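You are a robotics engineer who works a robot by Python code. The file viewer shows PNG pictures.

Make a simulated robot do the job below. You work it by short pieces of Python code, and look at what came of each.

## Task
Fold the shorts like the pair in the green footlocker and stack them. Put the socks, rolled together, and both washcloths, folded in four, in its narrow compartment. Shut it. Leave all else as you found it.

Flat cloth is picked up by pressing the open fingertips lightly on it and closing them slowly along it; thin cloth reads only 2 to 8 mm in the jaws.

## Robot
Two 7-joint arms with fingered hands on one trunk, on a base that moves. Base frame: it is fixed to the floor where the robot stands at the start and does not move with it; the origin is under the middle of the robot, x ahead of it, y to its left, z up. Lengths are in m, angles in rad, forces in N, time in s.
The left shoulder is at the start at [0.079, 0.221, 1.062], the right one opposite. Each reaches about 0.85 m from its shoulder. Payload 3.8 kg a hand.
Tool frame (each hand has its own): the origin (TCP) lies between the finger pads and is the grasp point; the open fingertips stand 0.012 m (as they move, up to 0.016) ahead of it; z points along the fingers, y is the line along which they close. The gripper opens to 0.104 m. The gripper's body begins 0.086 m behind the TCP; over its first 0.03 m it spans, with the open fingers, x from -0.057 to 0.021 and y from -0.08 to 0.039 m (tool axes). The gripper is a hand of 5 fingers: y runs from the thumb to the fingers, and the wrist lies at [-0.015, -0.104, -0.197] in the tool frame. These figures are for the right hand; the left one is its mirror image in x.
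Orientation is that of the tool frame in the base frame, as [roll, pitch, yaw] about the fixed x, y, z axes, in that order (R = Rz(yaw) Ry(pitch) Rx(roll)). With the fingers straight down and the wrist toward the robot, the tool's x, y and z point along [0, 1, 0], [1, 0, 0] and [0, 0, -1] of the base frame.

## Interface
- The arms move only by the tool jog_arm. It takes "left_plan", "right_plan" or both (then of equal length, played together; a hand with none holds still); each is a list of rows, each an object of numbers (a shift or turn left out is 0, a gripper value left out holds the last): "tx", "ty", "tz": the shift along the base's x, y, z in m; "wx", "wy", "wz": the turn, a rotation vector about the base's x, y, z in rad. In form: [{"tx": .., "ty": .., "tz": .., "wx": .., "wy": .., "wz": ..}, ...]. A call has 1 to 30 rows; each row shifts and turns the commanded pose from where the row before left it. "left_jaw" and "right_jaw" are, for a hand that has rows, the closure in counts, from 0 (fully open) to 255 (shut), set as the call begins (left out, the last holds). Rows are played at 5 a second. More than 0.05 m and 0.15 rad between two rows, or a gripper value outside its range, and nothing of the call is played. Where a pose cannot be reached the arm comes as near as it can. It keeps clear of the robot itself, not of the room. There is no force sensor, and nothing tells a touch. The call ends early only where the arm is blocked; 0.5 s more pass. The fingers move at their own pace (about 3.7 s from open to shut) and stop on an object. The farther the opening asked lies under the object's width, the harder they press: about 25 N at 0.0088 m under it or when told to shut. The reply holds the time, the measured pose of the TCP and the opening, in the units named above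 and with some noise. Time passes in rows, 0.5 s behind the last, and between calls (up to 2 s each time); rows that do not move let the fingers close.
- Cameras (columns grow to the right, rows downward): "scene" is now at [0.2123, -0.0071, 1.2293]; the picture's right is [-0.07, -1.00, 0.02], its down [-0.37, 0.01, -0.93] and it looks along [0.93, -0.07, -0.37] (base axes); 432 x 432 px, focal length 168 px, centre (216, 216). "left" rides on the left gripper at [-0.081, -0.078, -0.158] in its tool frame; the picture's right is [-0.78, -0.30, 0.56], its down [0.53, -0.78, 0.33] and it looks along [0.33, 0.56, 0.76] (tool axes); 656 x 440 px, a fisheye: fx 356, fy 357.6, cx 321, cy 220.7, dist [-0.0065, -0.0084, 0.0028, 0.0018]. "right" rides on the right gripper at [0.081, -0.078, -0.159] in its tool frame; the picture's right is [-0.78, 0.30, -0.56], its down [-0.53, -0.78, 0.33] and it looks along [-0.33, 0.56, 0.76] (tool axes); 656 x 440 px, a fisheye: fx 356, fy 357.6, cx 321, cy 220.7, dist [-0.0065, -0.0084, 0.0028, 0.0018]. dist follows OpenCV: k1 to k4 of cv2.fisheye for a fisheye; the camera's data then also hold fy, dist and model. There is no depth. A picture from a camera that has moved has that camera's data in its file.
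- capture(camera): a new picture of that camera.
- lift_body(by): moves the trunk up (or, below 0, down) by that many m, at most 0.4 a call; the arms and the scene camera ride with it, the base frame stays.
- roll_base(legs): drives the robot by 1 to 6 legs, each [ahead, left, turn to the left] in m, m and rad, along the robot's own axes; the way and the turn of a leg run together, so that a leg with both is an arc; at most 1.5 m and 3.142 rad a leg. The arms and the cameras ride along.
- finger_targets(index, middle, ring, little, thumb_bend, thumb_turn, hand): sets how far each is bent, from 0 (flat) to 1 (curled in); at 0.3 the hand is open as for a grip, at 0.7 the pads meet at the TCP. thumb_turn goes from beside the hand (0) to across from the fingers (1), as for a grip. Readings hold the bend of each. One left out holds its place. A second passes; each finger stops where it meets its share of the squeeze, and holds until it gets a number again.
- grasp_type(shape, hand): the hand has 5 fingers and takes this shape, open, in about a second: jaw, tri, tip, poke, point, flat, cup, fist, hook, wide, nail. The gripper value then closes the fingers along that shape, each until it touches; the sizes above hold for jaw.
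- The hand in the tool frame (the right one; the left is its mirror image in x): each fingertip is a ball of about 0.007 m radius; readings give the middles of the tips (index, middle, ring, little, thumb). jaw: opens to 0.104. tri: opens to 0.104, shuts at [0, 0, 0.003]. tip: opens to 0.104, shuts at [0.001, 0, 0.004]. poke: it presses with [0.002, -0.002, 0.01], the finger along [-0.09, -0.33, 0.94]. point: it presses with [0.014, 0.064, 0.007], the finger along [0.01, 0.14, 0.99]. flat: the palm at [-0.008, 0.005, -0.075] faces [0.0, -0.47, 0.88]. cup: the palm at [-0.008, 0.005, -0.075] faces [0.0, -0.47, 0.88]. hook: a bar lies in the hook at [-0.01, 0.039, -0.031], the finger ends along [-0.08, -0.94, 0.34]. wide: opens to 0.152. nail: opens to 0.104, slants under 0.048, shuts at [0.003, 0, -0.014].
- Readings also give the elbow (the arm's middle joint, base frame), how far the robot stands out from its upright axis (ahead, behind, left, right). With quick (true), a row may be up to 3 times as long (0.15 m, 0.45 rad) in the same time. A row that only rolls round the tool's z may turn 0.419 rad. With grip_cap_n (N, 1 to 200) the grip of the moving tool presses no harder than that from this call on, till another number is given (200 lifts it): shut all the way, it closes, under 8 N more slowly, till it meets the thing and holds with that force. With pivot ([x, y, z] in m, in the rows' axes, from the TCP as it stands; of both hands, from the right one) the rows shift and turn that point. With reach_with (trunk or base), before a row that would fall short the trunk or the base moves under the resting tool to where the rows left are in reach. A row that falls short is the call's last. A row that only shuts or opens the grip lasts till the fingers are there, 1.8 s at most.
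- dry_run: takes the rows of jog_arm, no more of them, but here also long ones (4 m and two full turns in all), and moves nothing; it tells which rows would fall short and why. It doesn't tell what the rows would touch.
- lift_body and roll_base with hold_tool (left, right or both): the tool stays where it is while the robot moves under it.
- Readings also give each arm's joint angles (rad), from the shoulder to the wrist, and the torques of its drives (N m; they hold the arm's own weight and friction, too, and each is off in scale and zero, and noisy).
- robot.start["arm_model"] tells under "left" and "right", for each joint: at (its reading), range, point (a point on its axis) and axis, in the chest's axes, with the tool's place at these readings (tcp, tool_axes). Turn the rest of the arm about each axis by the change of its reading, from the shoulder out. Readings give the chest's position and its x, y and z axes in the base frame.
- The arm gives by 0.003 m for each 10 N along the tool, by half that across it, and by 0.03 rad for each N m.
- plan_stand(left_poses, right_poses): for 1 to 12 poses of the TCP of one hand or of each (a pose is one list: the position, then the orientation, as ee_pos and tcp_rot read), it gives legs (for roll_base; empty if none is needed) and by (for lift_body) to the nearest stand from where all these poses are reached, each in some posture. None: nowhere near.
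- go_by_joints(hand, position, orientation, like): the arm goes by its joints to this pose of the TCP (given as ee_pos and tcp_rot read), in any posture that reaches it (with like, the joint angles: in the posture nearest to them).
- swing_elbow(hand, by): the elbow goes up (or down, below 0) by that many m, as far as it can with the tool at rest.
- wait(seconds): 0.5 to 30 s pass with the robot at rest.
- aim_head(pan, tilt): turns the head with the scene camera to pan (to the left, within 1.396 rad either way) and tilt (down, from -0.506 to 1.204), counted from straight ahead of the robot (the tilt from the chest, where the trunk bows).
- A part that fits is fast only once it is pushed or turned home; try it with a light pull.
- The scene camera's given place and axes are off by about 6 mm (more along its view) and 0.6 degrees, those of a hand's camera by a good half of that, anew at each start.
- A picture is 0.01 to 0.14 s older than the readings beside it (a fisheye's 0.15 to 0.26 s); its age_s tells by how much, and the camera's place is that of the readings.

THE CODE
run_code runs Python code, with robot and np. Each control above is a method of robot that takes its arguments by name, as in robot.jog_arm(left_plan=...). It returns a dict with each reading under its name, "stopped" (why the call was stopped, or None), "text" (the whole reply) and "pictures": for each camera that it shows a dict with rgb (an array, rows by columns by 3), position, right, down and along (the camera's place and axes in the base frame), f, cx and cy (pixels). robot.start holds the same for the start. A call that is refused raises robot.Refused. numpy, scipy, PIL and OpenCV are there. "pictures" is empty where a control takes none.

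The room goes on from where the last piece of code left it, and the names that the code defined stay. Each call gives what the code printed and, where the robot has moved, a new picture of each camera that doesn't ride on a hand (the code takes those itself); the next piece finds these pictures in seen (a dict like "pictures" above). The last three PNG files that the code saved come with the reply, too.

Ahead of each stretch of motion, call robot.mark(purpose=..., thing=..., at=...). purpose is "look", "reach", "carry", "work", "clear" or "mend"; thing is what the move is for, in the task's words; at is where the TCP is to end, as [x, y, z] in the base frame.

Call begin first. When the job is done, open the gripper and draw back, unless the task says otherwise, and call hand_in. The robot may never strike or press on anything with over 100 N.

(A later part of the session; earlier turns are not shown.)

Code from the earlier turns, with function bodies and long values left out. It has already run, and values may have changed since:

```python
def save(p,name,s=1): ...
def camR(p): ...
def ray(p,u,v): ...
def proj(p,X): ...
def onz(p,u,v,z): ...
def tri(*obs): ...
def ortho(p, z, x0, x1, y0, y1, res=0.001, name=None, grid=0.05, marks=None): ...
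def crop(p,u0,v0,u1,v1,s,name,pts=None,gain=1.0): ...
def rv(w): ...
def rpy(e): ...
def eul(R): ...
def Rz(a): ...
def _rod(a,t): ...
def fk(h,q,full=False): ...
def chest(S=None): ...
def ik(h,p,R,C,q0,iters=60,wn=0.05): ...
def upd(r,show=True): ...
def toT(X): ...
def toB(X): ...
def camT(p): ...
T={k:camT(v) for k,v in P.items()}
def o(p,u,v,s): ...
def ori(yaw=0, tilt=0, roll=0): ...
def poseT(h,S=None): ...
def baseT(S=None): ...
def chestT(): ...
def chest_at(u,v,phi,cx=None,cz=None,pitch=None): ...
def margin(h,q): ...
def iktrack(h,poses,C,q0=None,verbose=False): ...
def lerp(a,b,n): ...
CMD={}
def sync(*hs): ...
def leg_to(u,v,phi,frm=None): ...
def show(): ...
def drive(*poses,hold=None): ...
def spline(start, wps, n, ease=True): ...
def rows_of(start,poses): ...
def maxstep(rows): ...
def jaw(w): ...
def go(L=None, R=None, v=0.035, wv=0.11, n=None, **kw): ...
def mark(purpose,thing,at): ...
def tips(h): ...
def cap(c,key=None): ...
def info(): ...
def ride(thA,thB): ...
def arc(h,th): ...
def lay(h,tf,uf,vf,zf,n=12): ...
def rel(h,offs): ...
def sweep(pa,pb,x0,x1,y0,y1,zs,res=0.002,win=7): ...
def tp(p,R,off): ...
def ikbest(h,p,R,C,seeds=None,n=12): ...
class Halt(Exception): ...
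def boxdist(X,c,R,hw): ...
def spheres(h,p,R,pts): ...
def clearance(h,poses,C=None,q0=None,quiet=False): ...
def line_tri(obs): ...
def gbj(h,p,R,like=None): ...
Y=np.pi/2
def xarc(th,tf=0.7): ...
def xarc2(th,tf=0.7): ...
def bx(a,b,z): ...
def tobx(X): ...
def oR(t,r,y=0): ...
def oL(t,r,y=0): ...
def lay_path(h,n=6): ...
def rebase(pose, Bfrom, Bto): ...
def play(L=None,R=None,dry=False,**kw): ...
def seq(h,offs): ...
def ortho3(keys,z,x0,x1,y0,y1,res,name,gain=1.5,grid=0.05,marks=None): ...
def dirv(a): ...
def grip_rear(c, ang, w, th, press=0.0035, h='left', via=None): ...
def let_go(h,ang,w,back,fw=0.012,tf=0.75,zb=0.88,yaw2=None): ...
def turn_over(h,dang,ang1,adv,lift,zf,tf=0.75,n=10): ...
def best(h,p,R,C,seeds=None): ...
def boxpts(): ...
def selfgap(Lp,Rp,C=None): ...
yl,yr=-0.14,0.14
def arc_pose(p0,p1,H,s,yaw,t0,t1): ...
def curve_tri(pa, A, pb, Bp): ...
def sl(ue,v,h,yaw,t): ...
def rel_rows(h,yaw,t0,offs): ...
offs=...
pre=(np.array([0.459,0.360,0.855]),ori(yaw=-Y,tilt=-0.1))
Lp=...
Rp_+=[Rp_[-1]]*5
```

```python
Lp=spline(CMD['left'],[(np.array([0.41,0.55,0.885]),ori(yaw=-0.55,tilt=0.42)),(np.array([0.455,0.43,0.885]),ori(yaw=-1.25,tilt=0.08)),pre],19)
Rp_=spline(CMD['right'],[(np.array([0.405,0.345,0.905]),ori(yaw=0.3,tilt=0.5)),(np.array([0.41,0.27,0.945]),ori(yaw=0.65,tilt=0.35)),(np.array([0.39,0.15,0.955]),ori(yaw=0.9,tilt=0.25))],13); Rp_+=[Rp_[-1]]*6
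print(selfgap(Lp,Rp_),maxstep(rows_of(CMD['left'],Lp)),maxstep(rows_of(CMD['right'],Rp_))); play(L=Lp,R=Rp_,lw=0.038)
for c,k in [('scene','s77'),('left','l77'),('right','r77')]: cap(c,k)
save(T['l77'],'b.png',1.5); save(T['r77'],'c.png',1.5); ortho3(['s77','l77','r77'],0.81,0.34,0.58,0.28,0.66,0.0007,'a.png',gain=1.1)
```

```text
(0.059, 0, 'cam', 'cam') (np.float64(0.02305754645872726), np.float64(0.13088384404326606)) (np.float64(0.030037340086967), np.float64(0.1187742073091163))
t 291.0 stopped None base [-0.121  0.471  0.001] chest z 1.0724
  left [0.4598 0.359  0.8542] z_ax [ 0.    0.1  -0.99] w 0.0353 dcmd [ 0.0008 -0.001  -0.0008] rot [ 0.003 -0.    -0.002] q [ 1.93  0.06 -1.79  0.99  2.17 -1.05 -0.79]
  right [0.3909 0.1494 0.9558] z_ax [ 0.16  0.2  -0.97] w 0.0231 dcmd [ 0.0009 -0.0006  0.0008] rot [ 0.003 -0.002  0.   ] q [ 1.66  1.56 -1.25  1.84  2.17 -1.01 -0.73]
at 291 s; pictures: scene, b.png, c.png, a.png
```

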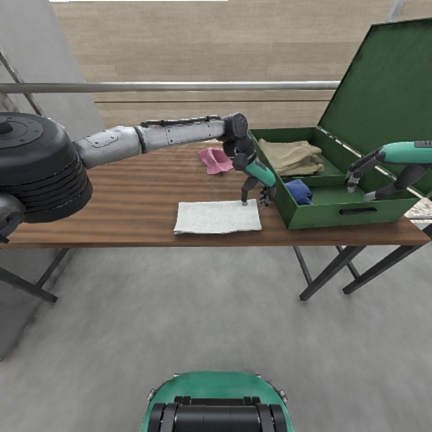

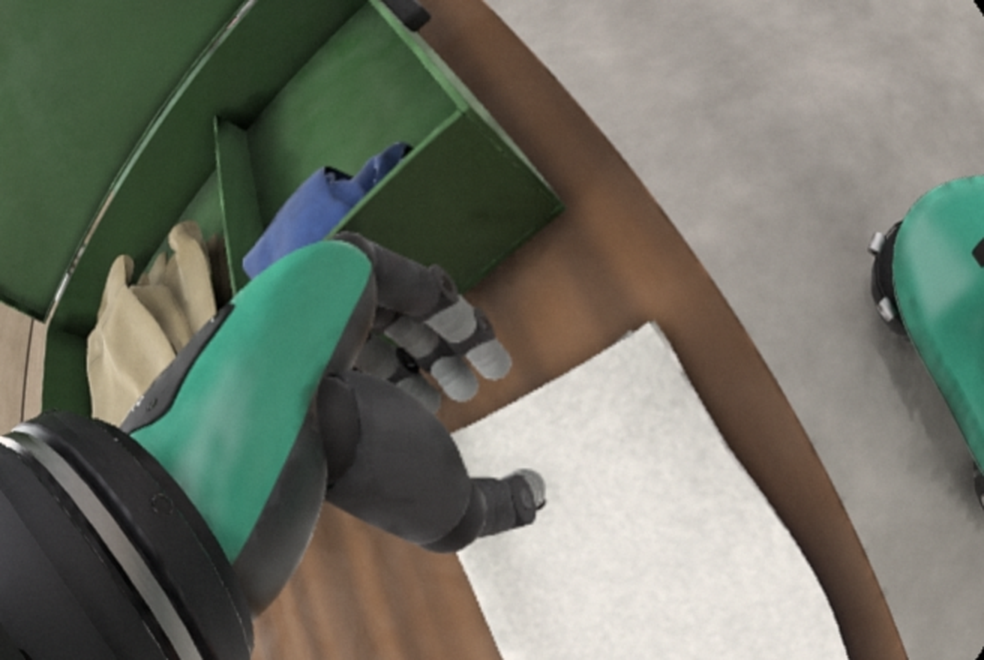

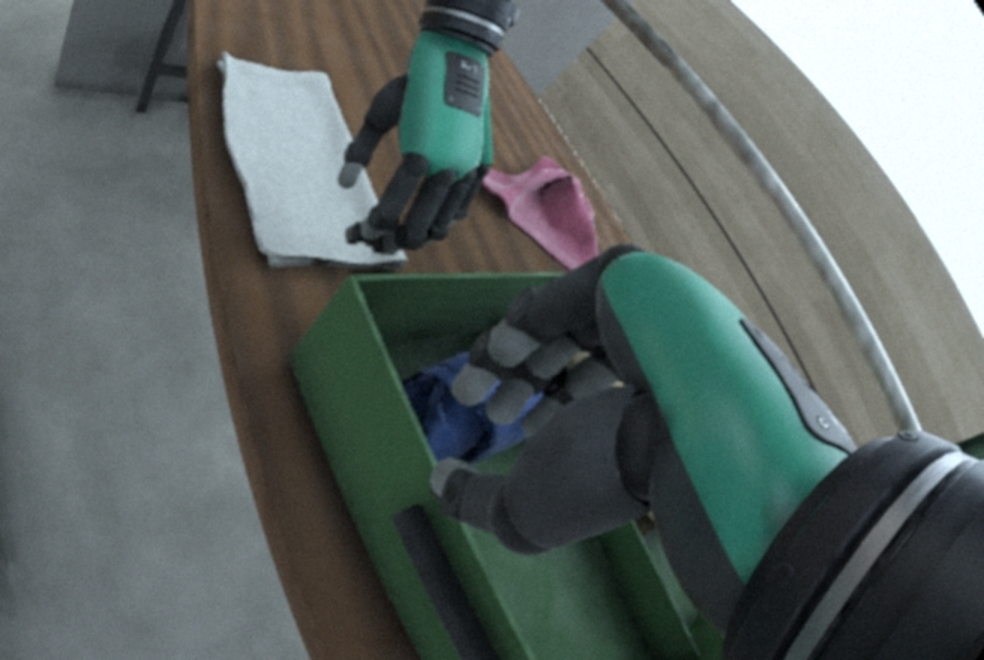

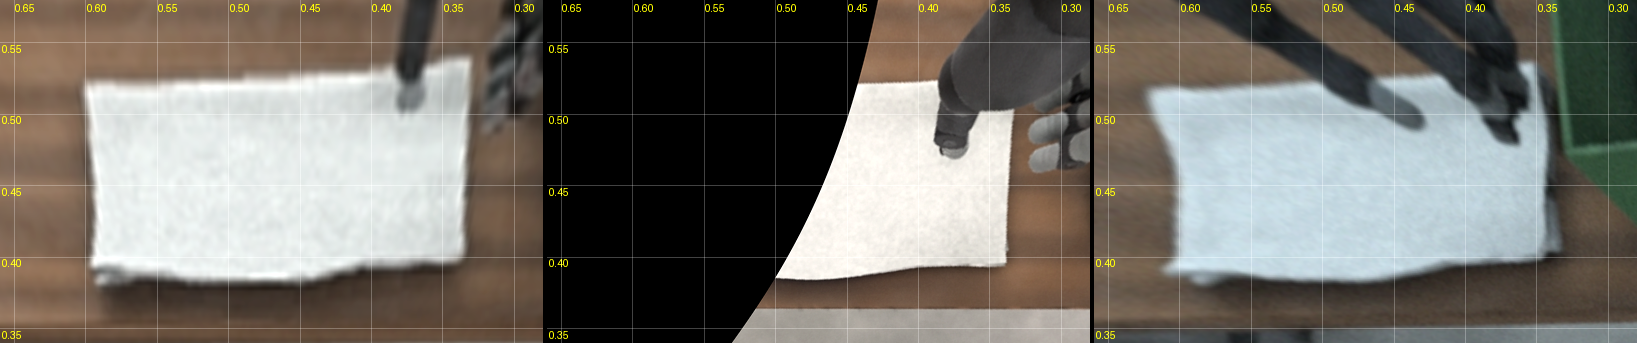

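```python
g=(np.array([0.459,0.350,0.8135]),ori(yaw=-Y,tilt=-0.13))
go(L=[g],v=0.015); info()
b=(g[0]+[0,0.012,-0.001],ori(yaw=-Y,tilt=-0.08))
play(L=lerp(g,b,7)+[b]*2,lw=0); info()
for c,k in [('left','l78'),('right','r78'),('scene','s78')]: cap(c,k)
crop(T['l78'],250,180,530,440,3.5,'b.png'); crop(T['r78'],130,20,330,220,4.5,'c.png',gain=1.3); crop(T['s78'],160,160,290,250,7,'a.png')
```

```text
t 292.7 stopped None base [-0.121  0.471  0.001] chest z 1.0733
  left [0.4593 0.3491 0.8138] z_ax [-0.    0.13 -0.99] w 0.0391 dcmd [ 0.0003 -0.0009  0.0003] rot [-0.001  0.003  0.003] q [ 1.88 -0.01 -1.84  0.91  2.17 -1.01 -0.82]
  right [0.3904 0.1496 0.9559] z_ax [ 0.16  0.2  -0.97] w 0.0231 dcmd [ 0.0004 -0.0004  0.0009] rot [ 0.003 -0.002  0.   ] q [ 1.66  1.56 -1.25  1.84  2.17 -1.   -0.74]
  left tq [14.4, -0.23, 3.12, -1.25, 0.05, 0.2, 0.09] bend [0.56, 0.56, 0.55, 0.56, 0.54, 1.0] tipz [0.799  0.7993 0.8027 0.8145 0.8075]
  right tq [12.05, 0.01, 9.74, -1.4, 0.4, 1.0, 0.16] bend [0.62, 0.61, 0.62, 0.61, 0.61, 1.0] tipz [0.9496 0.9497 0.954  0.9654 0.9409]
t 294.9 stopped None base [-0.121  0.471  0.001] chest z 1.0732
  left [0.4591 0.3613 0.8146] z_ax [-0.    0.09 -1.  ] w 0.0 dcmd [ 0.0001 -0.0007  0.0021] rot [0.006 0.    0.002] q [ 1.87  0.07 -1.82  0.99  2.16 -0.98 -0.83]
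  right [0.3902 0.15   0.9559] z_ax [ 0.16  0.2  -0.97] w 0.0231 dcmd [ 0.0002 -0.      0.0009] rot [ 0.003 -0.002  0.   ] q [ 1.66  1.56 -1.25  1.84  2.17 -1.   -0.74]
  left tq [14.41, 0.1, 3.21, -0.76, -0.02, 0.41, 0.03] bend [0.69, 0.7, 0.72, 0.72, 0.68, 1.0] tipz [0.802  0.8026 0.8069 0.8196 0.8046]
  right tq [12.66, 0.16, 9.56, -1.27, 0.43, 1.0, 0.1] bend [0.62, 0.61, 0.62, 0.61, 0.61, 1.0] tipz [0.9496 0.9497 0.954  0.9654 0.9409]
at 295 s; pictures: scene, b.png, c.png, a.png
```

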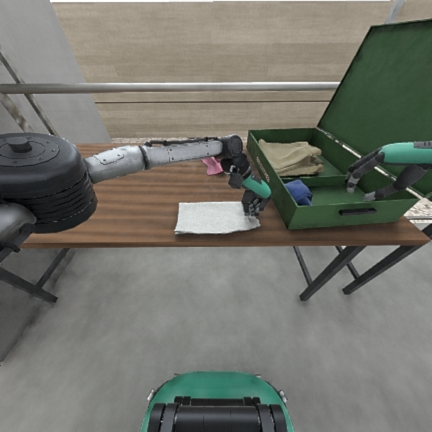

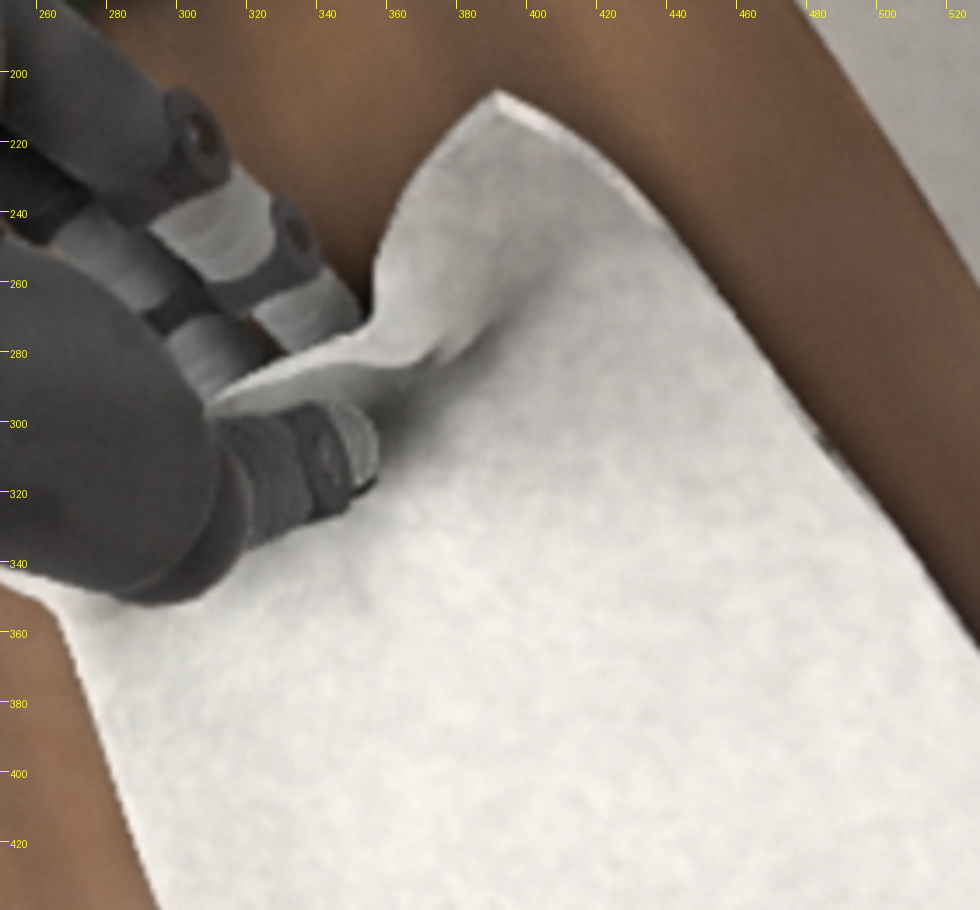

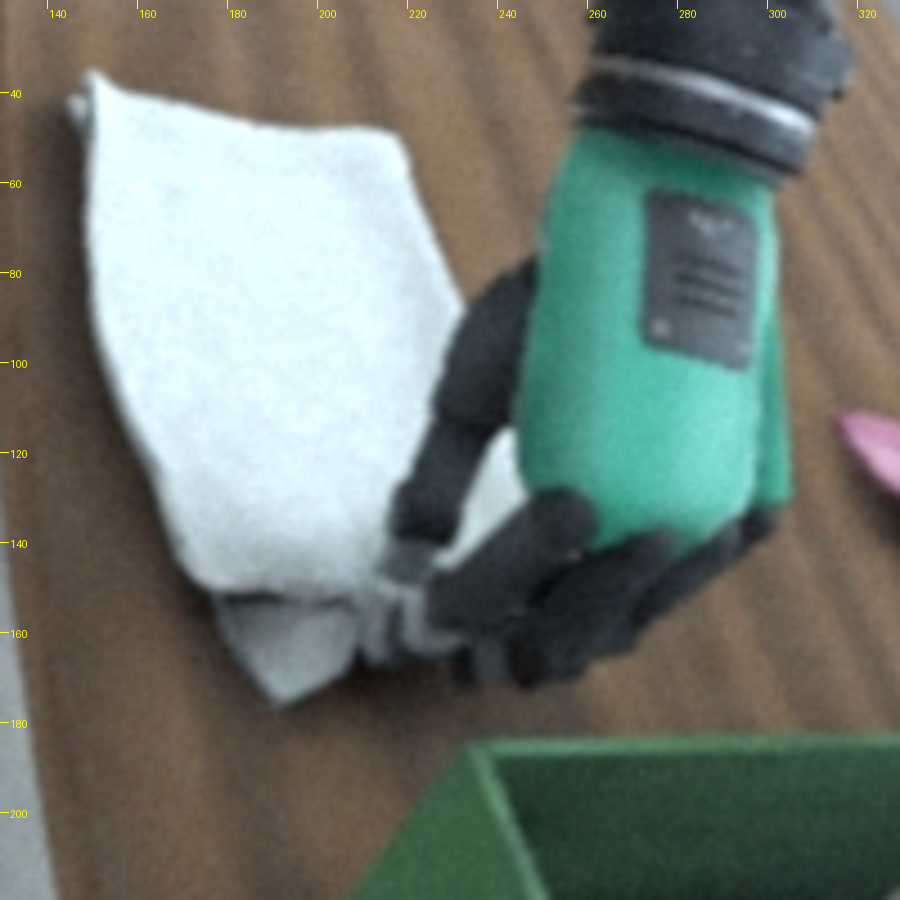

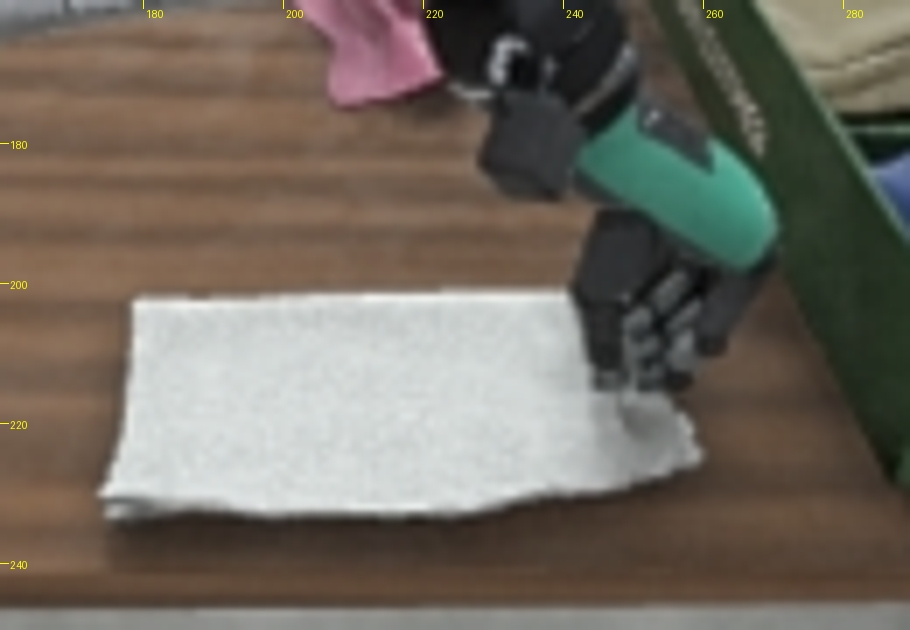

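```python
mark('work','white washcloth',[0.447,0.576,0.832])
up=[(0.459,0.366,0.826,-0.03),(0.458,0.380,0.846,0.04),(0.457,0.398,0.868,0.12),(0.456,0.418,0.886,0.2),(0.455,0.436,0.898,0.27)]
play(L=[(np.array(x[:3]),ori(yaw=-Y,tilt=x[3])) for x in up])
for c,k in [('left','l79'),('right','r79'),('scene','s79')]: cap(c,k)
save(T['l79'],'b.png',1.5); crop(T['r79'],130,0,330,200,4.5,'c.png',gain=1.3); crop(T['s79'],160,150,290,250,7,'a.png')
```

```text
t 296.9 stopped None base [-0.121  0.471  0.001] chest z 1.072
  left [0.4559 0.4352 0.8977] z_ax [ 0.   -0.27 -0.96] w 0.0 dcmd [ 0.0009 -0.0008 -0.0003] rot [ 0.001 -0.003  0.001] q [ 1.84  0.52 -1.61  1.34  2.33 -0.93 -1.  ]
  right [0.3909 0.149  0.9557] z_ax [ 0.16  0.2  -0.97] w 0.0231 dcmd [ 0.0009 -0.001   0.0007] rot [ 0.003 -0.002  0.   ] q [ 1.66  1.56 -1.25  1.85  2.17 -1.01 -0.73]
at 297 s; pictures: scene, b.png, c.png, a.png
```

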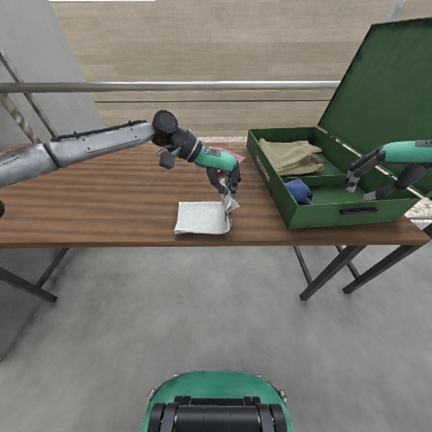

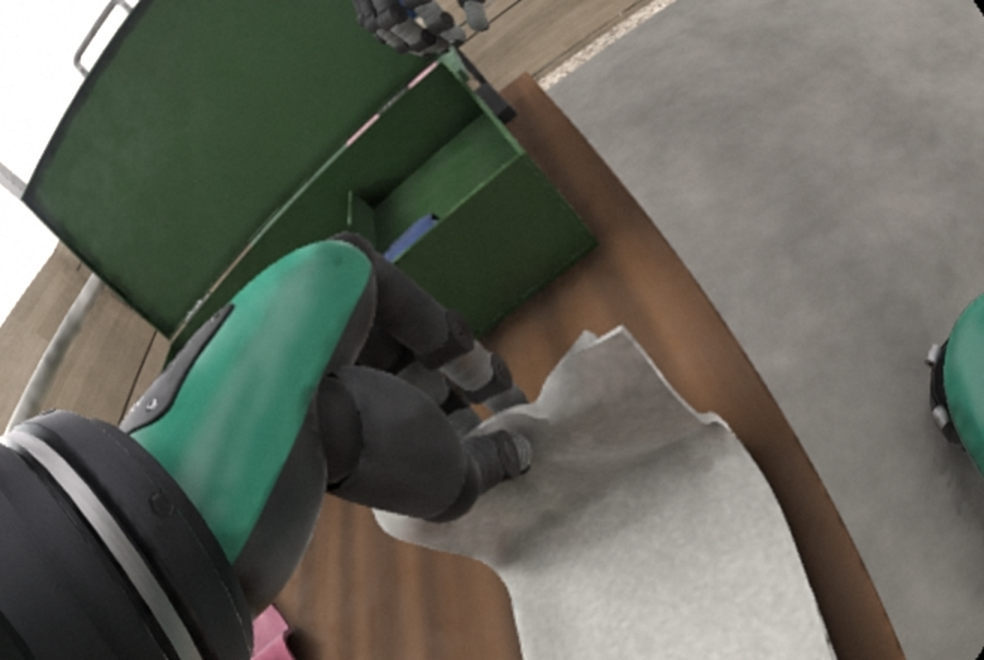

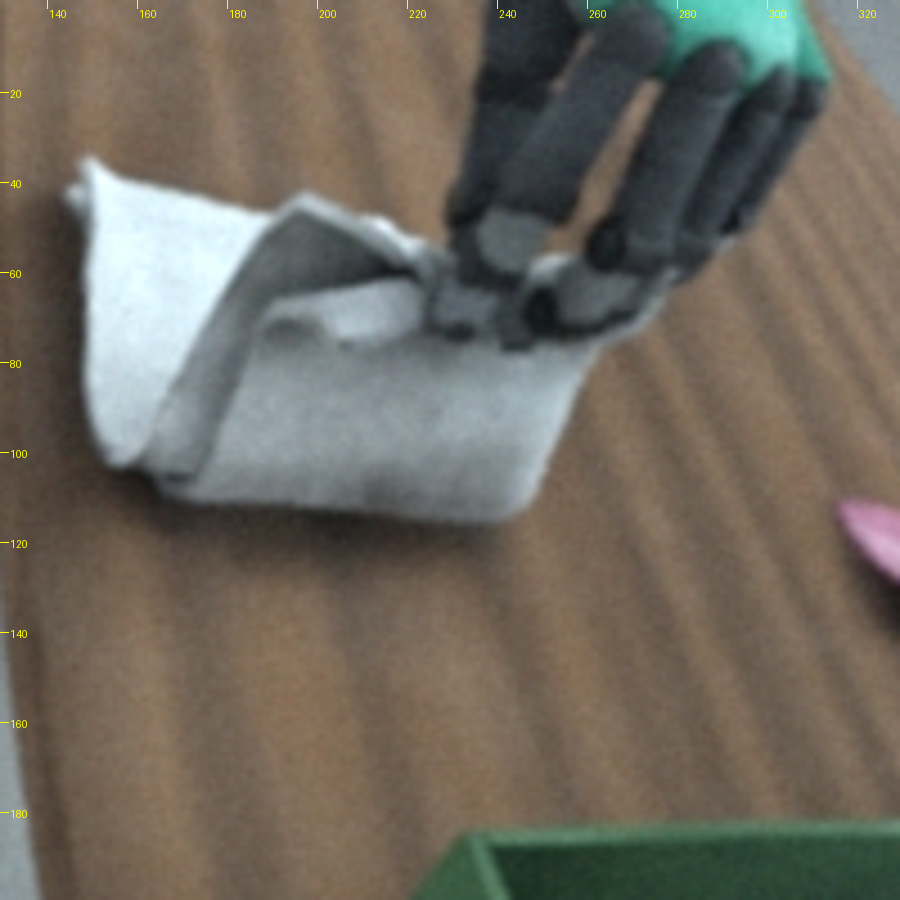

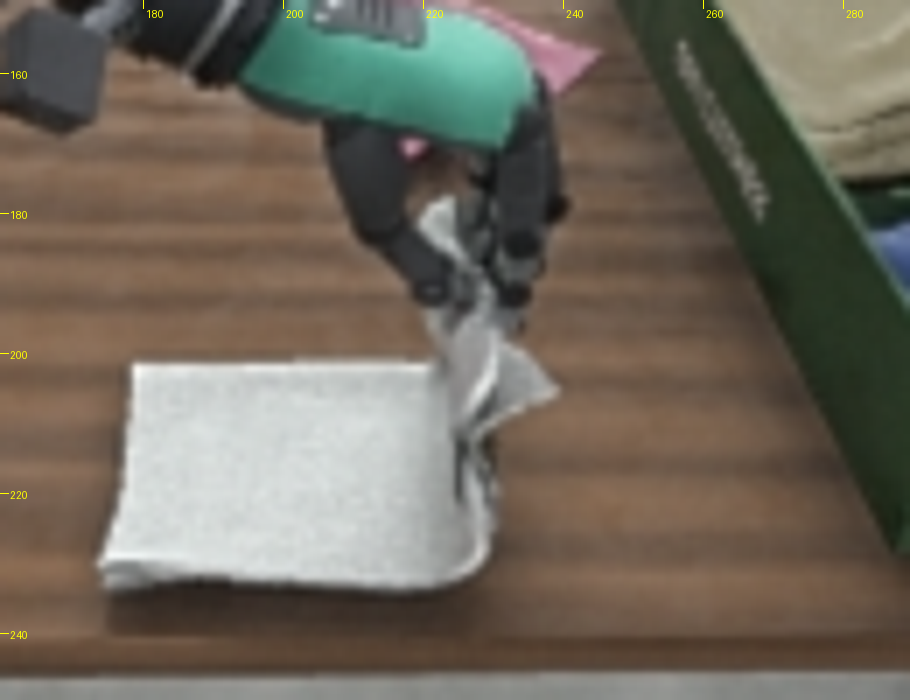

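```python
ve=0.583
dn=[(0.454,0.455,0.907,0.34),(0.453,0.478,0.910,0.42),(0.452,0.502,0.902,0.5),(0.451,0.522,0.886,0.58),(0.45,0.540,0.868,0.66),(0.449,0.555,0.853,0.72),(0.449,0.567,0.841,0.77),(0.449,0.574,0.835,0.8)]
play(L=[(np.array(x[:3]),ori(yaw=-Y,tilt=x[3])) for x in dn]); info()
for c,k in [('left','l80'),('right','r80'),('scene','s80')]: cap(c,k)
save(T['l80'],'b.png',1.5); crop(T['r80'],110,0,280,150,6,'c.png',gain=1.1); crop(T['s80'],150,170,250,250,9,'a.png')
```

```text
t 299.5 stopped None base [-0.121  0.471  0.001] chest z 1.0728
  left [0.4491 0.573  0.8345] z_ax [-0.   -0.72 -0.69] w 0.0 dcmd [ 0.0001 -0.001  -0.0005] rot [-0.003 -0.    -0.   ] q [ 1.12  0.73 -0.92  1.22  2.52 -1.23 -1.58]
  right [0.3908 0.1494 0.9559] z_ax [ 0.16  0.2  -0.97] w 0.0231 dcmd [ 0.0008 -0.0006  0.0009] rot [ 0.003 -0.002  0.   ] q [ 1.66  1.56 -1.25  1.84  2.17 -1.01 -0.73]
  left tq [12.79, 3.33, 5.04, 3.41, 0.87, -0.09, 0.17] bend [0.67, 0.69, 0.72, 0.72, 0.69, 1.0] tipz [0.8299 0.8254 0.8269 0.8376 0.818 ]
  right tq [11.93, -0.08, 9.52, -1.38, 0.39, 1.08, 0.09] bend [0.62, 0.61, 0.62, 0.61, 0.61, 1.0] tipz [0.9496 0.9497 0.954  0.9654 0.9409]
at 299 s; pictures: scene, b.png, c.png, a.png
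```

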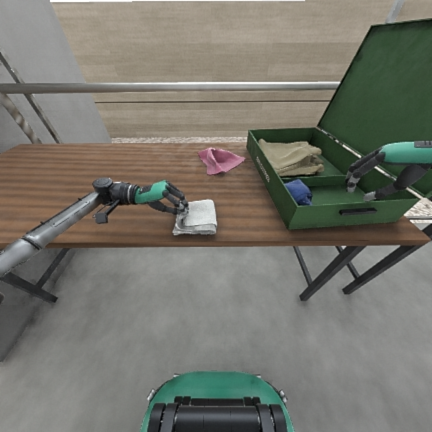

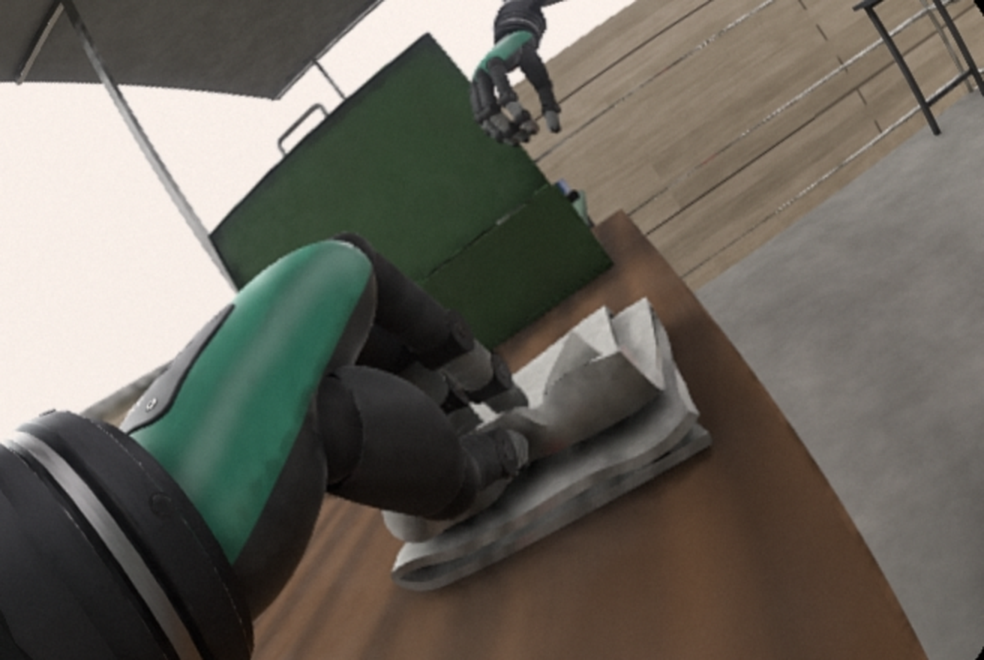

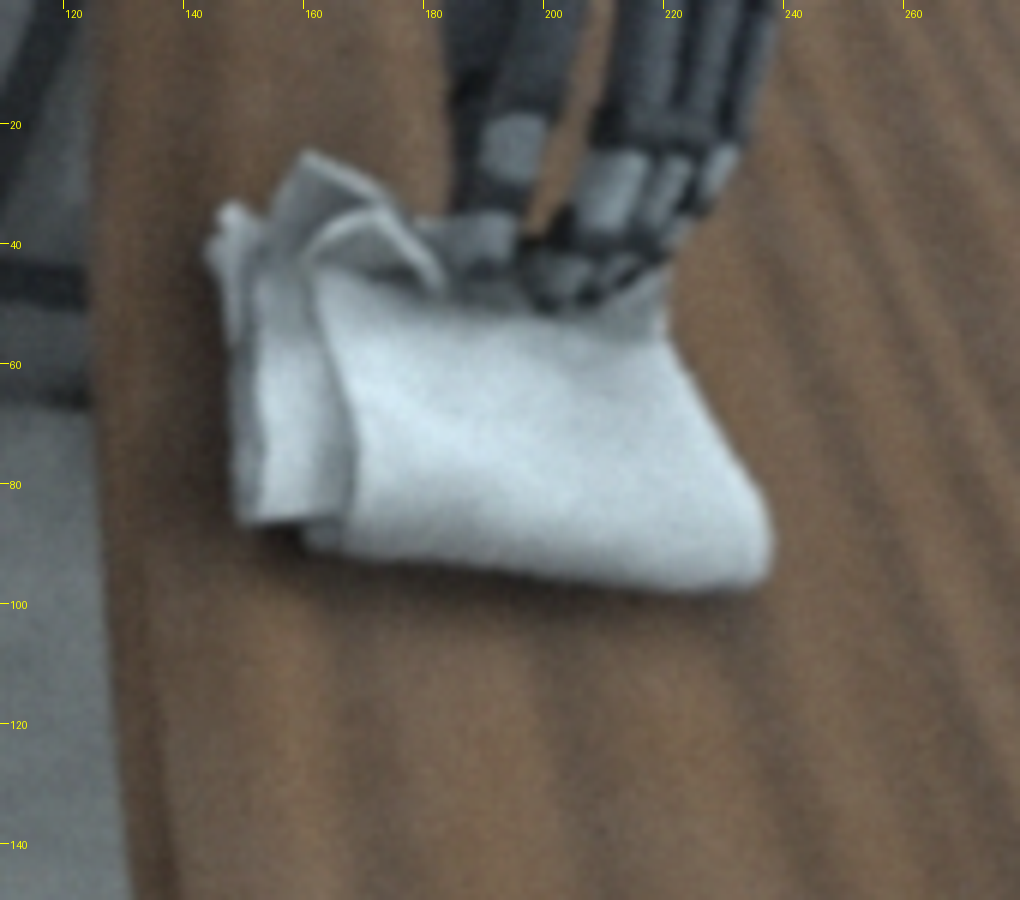

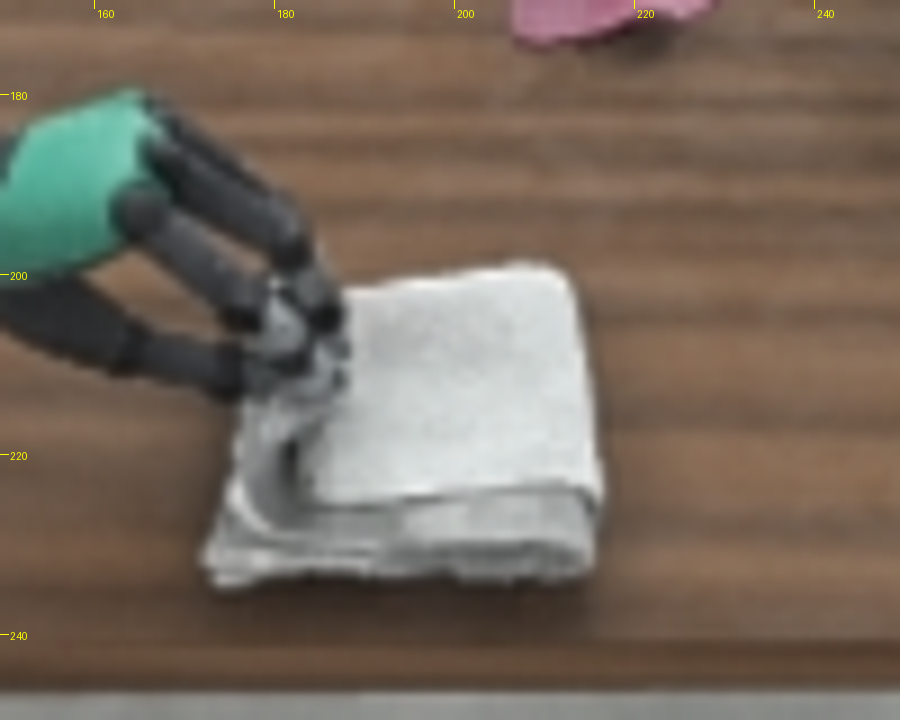

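```python
mark('clear','white washcloth',[0.449,0.62,0.87])
play(L=[(np.array([0.449,0.579,0.833]),ori(yaw=-Y,tilt=0.82))],quiet=True)
offs=[(0,0.002,1),(0,0.004,1),(-0.001,0.005,1),(-0.003,0.006,1),(-0.012,0.005,0.95),(-0.024,0.005,0.85),(-0.036,0.010,0.72),(-0.044,0.028,0.6)]
play(L=rel_rows('left',-Y,0.82,offs),lw=0.024)
for c,k in [('left','l81'),('right','r81'),('scene','s81')]: cap(c,k)
save(T['l81'],'b.png',1.5); crop(T['r81'],110,0,280,150,6,'c.png',gain=1.1); ortho3(['s81','l81','r81'],0.82,0.34,0.58,0.42,0.68,0.0006,'a.png',gain=1.1)
```

```text
t 302.1 stopped None base [-0.121  0.471  0.001] chest z 1.0727
  left [0.4497 0.6228 0.8606] z_ax [ 0.   -0.47 -0.88] w 0.026 dcmd [ 0.0007 -0.0002 -0.0004] rot [ 0.001 -0.002  0.001] q [ 1.26  0.84 -0.95  1.32  2.26 -1.3  -1.34]
  right [0.3908 0.1493 0.9555] z_ax [ 0.16  0.2  -0.97] w 0.0231 dcmd [ 0.0008 -0.0007  0.0005] rot [ 0.003 -0.002  0.   ] q [ 1.66  1.56 -1.25  1.84  2.17 -1.01 -0.74]
at 302 s; pictures: scene, b.png, c.png, a.png
```

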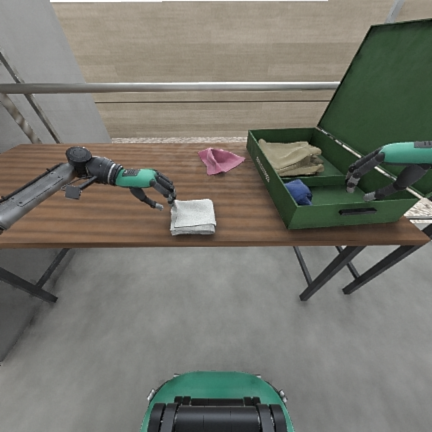

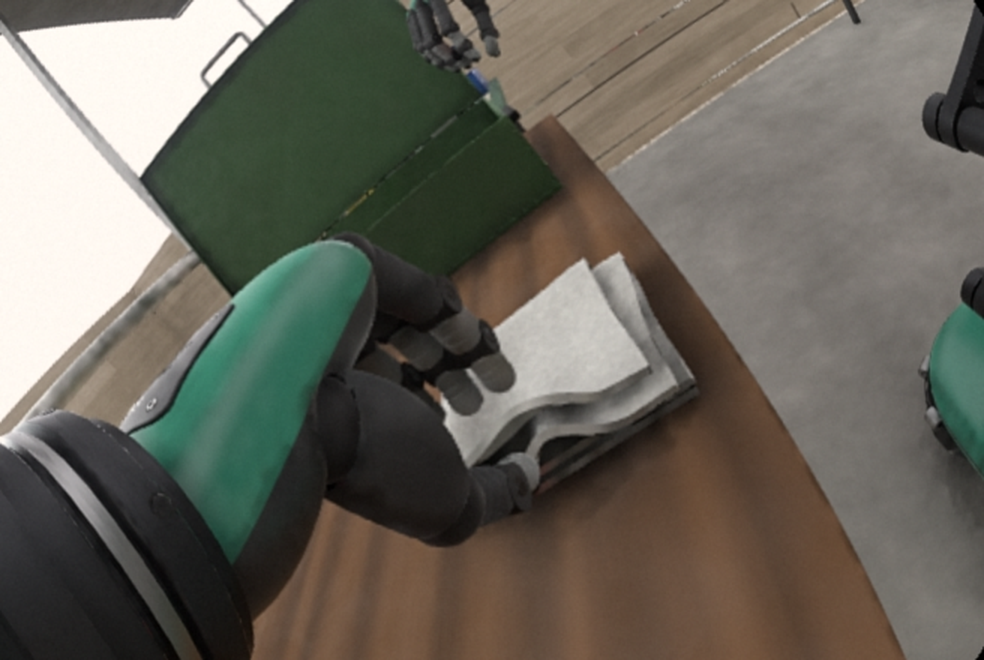

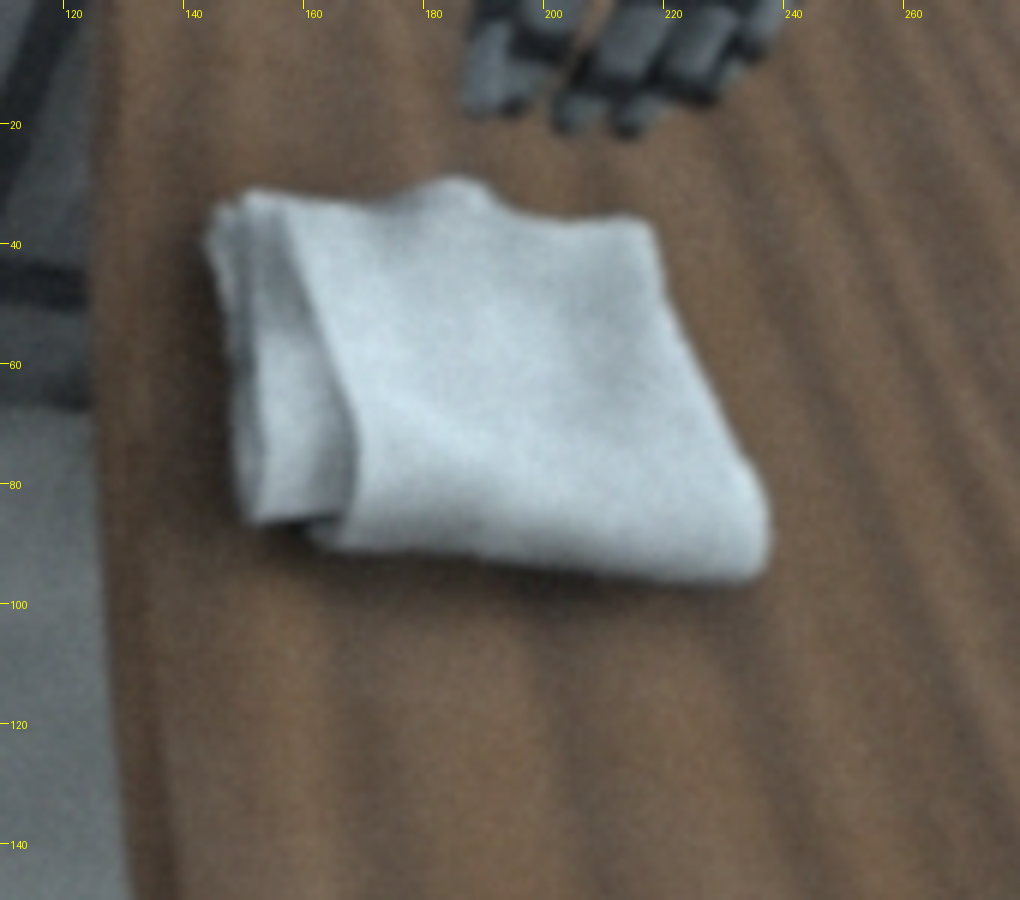

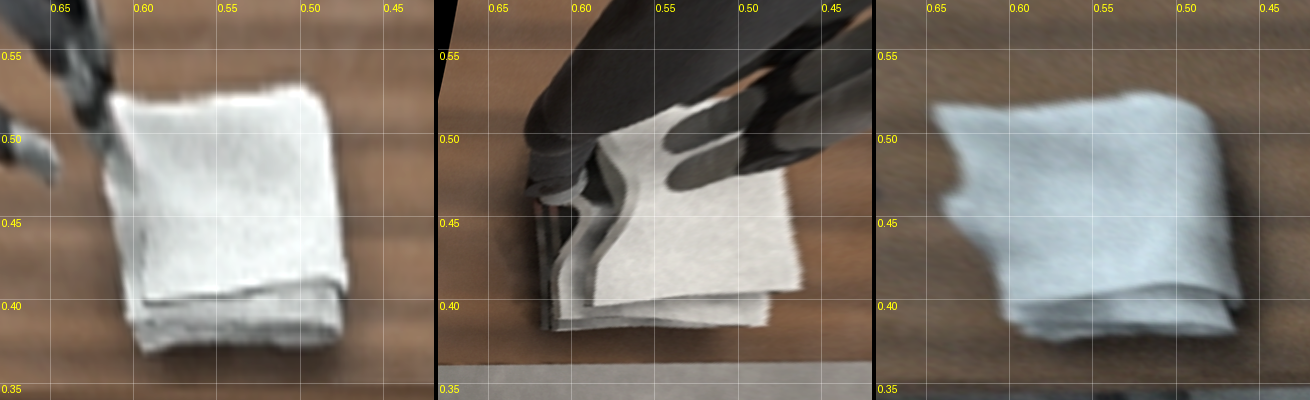

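```python
pre=(np.array([0.499,0.545,0.87]),ori(yaw=0.08,tilt=-0.15))
mark('reach','white washcloth',[0.499,0.545,0.817])
Lp=spline(CMD['left'],[(np.array([0.47,0.70,0.90]),ori(yaw=-1.3,tilt=0.35)),(np.array([0.50,0.80,0.93]),ori(yaw=-0.9,tilt=0.2))],11); Lp+=[Lp[-1]]*6
Rp_=spline(CMD['right'],[(np.array([0.44,0.34,0.945]),ori(yaw=0.5,tilt=0.05)),(np.array([0.49,0.50,0.905]),ori(yaw=0.15,tilt=-0.1)),pre],17)
print(selfgap(Lp,Rp_),maxstep(rows_of(CMD['left'],Lp)),maxstep(rows_of(CMD['right'],Rp_))); play(L=Lp,R=Rp_,rw=0.05)
for c,k in [('left','l82'),('right','r82'),('scene','s82')]: cap(c,k)
save(T['l82'],'b.png',1.5); save(T['r82'],'c.png',1.5); ortho3(['s82','l82','r82'],0.815,0.34,0.58,0.42,0.68,0.0006,'a.png',gain=1.1)
```

```text
(0.145, 16, 'tips', 'cam') (np.float64(0.027317745403578172), np.float64(0.10270810705466112)) (np.float64(0.039027836014916814), np.float64(0.08605754337656779))
t 306.0 stopped None base [-0.121  0.471  0.001] chest z 1.0725
  left [0.5006 0.799  0.9292] z_ax [ 0.12 -0.16 -0.98] w 0.026 dcmd [ 0.0006 -0.001  -0.0008] rot [-0.002  0.001 -0.002] q [ 1.51  1.12 -1.03  1.35  1.96 -1.17 -0.79]
  right [0.4993 0.5442 0.8702] z_ax [-0.15 -0.01 -0.99] w 0.0493 dcmd [ 0.0003 -0.0008  0.0002] rot [-0.     0.002 -0.003] q [ 1.8   0.12 -1.5   1.21  1.11 -1.38  1.04]
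at 306 s; pictures: scene, b.png, c.png, a.png
```

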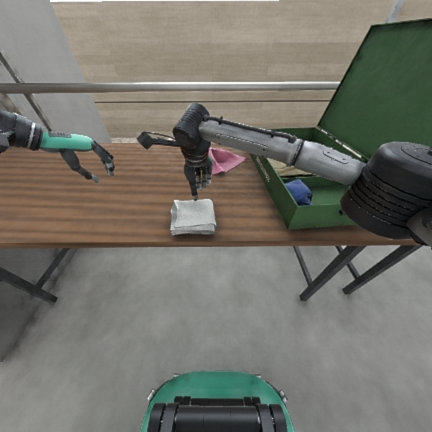

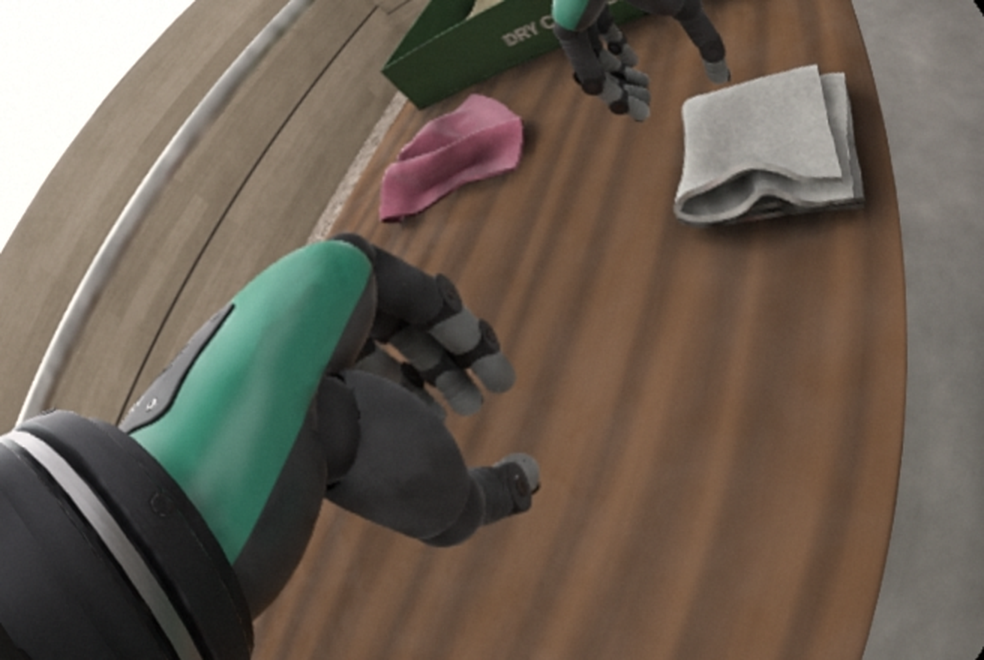

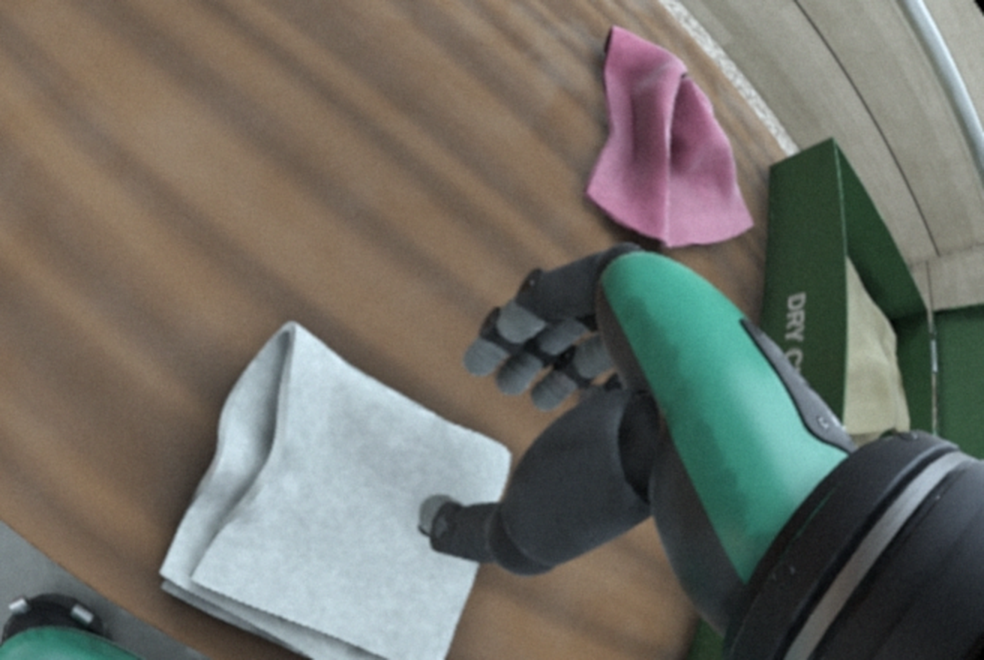

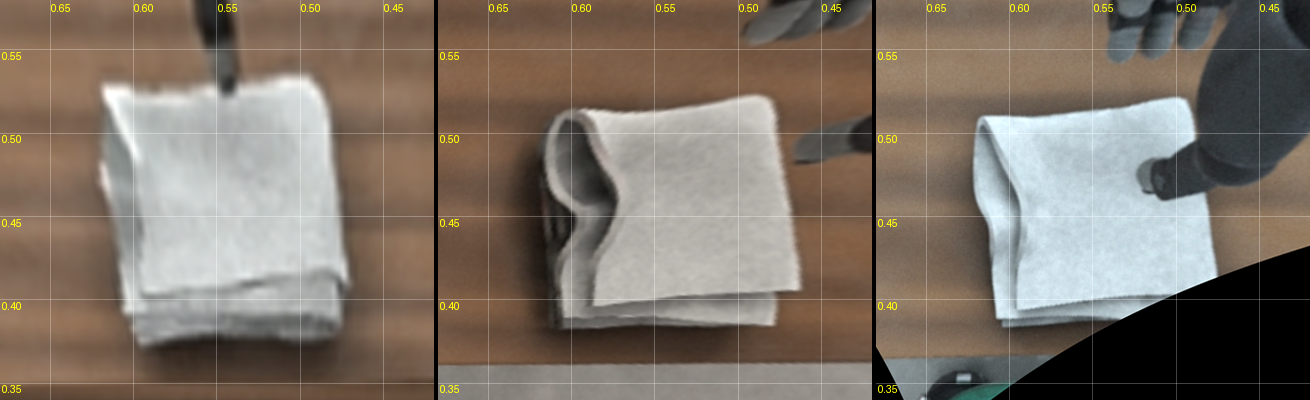

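```python
yw=0.09; g=(np.array([0.4935,0.554,0.8165]),ori(yaw=yw,tilt=-0.2))
go(R=[(g[0]+[0.002,0,0.03],g[1]),g],v=0.018); info()
b=(g[0]-dirv(yw)*0.016+[0,0,-0.003],ori(yaw=yw,tilt=-0.13))
play(R=lerp(g,b,9)+[b]*2,rw=0); info()
cap('left','l83'); crop(T['l83'],400,0,640,180,4,'a.png',gain=1.1)
mark('carry','white washcloth',bx(-0.135,-0.08,0.83))
go(R=[(b[0]+[-0.008,0,0.03],b[1]),(b[0]+[-0.025,-0.002,0.09],ori(yaw=yw,tilt=-0.15)),(b[0]+[-0.03,-0.01,0.145],ori(yaw=yw,tilt=-0.2))],v=0.025)
for c,k in [('left','l84'),('right','r84'),('scene','s84')]: cap(c,k)
save(T['l84'],'b.png',1.5); crop(T['s84'],140,110,260,250,7,'c.png')
```

```text
t 307.5 stopped None base [-0.121  0.471  0.001] chest z 1.0737
  left [0.4998 0.799  0.9295] z_ax [ 0.12 -0.16 -0.98] w 0.026 dcmd [-0.0002 -0.001  -0.0005] rot [-0.002  0.001 -0.002] q [ 1.51  1.12 -1.03  1.35  1.96 -1.17 -0.79]
  right [0.4945 0.5541 0.818 ] z_ax [-0.2  -0.01 -0.98] w 0.0496 dcmd [0.001  0.0001 0.0015] rot [ 0.005  0.004 -0.002] q [ 1.73  0.07 -1.54  1.13  1.11 -1.31  1.03]
  left tq [11.53, 2.93, 6.59, 1.56, 0.62, 0.61, 0.15] bend [0.61, 0.61, 0.61, 0.6, 0.6, 1.0] tipz [0.9233 0.9226 0.9254 0.9382 0.9152]
  right tq [23.62, -1.48, 7.94, -0.64, -0.29, 0.44, 0.14] bend [0.51, 0.51, 0.51, 0.51, 0.51, 1.0] tipz [0.8004 0.8002 0.8042 0.8161 0.8142]
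t 310.1 stopped None base [-0.121  0.471  0.001] chest z 1.0735
  left [0.4991 0.7989 0.9298] z_ax [ 0.12 -0.16 -0.98] w 0.026 dcmd [-0.0009 -0.0011 -0.0002] rot [-0.    -0.    -0.002] q [ 1.51  1.12 -1.03  1.35  1.96 -1.17 -0.79]
  right [0.4778 0.5522 0.8175] z_ax [-0.13 -0.01 -0.99] w 0.0013 dcmd [ 0.0002 -0.0004  0.004 ] rot [0.001 0.006 0.001] q [ 1.73  0.14 -1.57  1.31  1.03 -1.31  1.15]
  left tq [12.07, 2.79, 6.26, 1.51, 0.53, 0.58, 0.15] bend [0.61, 0.61, 0.61, 0.6, 0.6, 1.0] tipz [0.9236 0.923  0.9257 0.9386 0.9155]
  right tq [19.01, -0.97, 5.96, -1.26, -0.29, 0.23, 0.11] bend [0.7, 0.71, 0.71, 0.71, 0.62, 1.0] tipz [0.8062 0.8063 0.8092 0.8221 0.8101]
t 312.5 stopped None base [-0.121  0.471  0.001] chest z 1.0724
  left [0.4999 0.7994 0.9292] z_ax [ 0.12 -0.16 -0.98] w 0.026 dcmd [-0.0001 -0.0006 -0.0008] rot [-0.002  0.001 -0.002] q [ 1.51  1.13 -1.03  1.35  1.96 -1.17 -0.79]
  right [0.4489 0.5418 0.9595] z_ax [-0.2  -0.02 -0.98] w 0.0 dcmd [ 0.0013 -0.0008  0.001 ] rot [-0.002 -0.003  0.003] q [ 1.94  0.17 -1.41  1.36  1.25 -1.57  1.08]
at 313 s; pictures: scene, a.png, b.png, c.png
```

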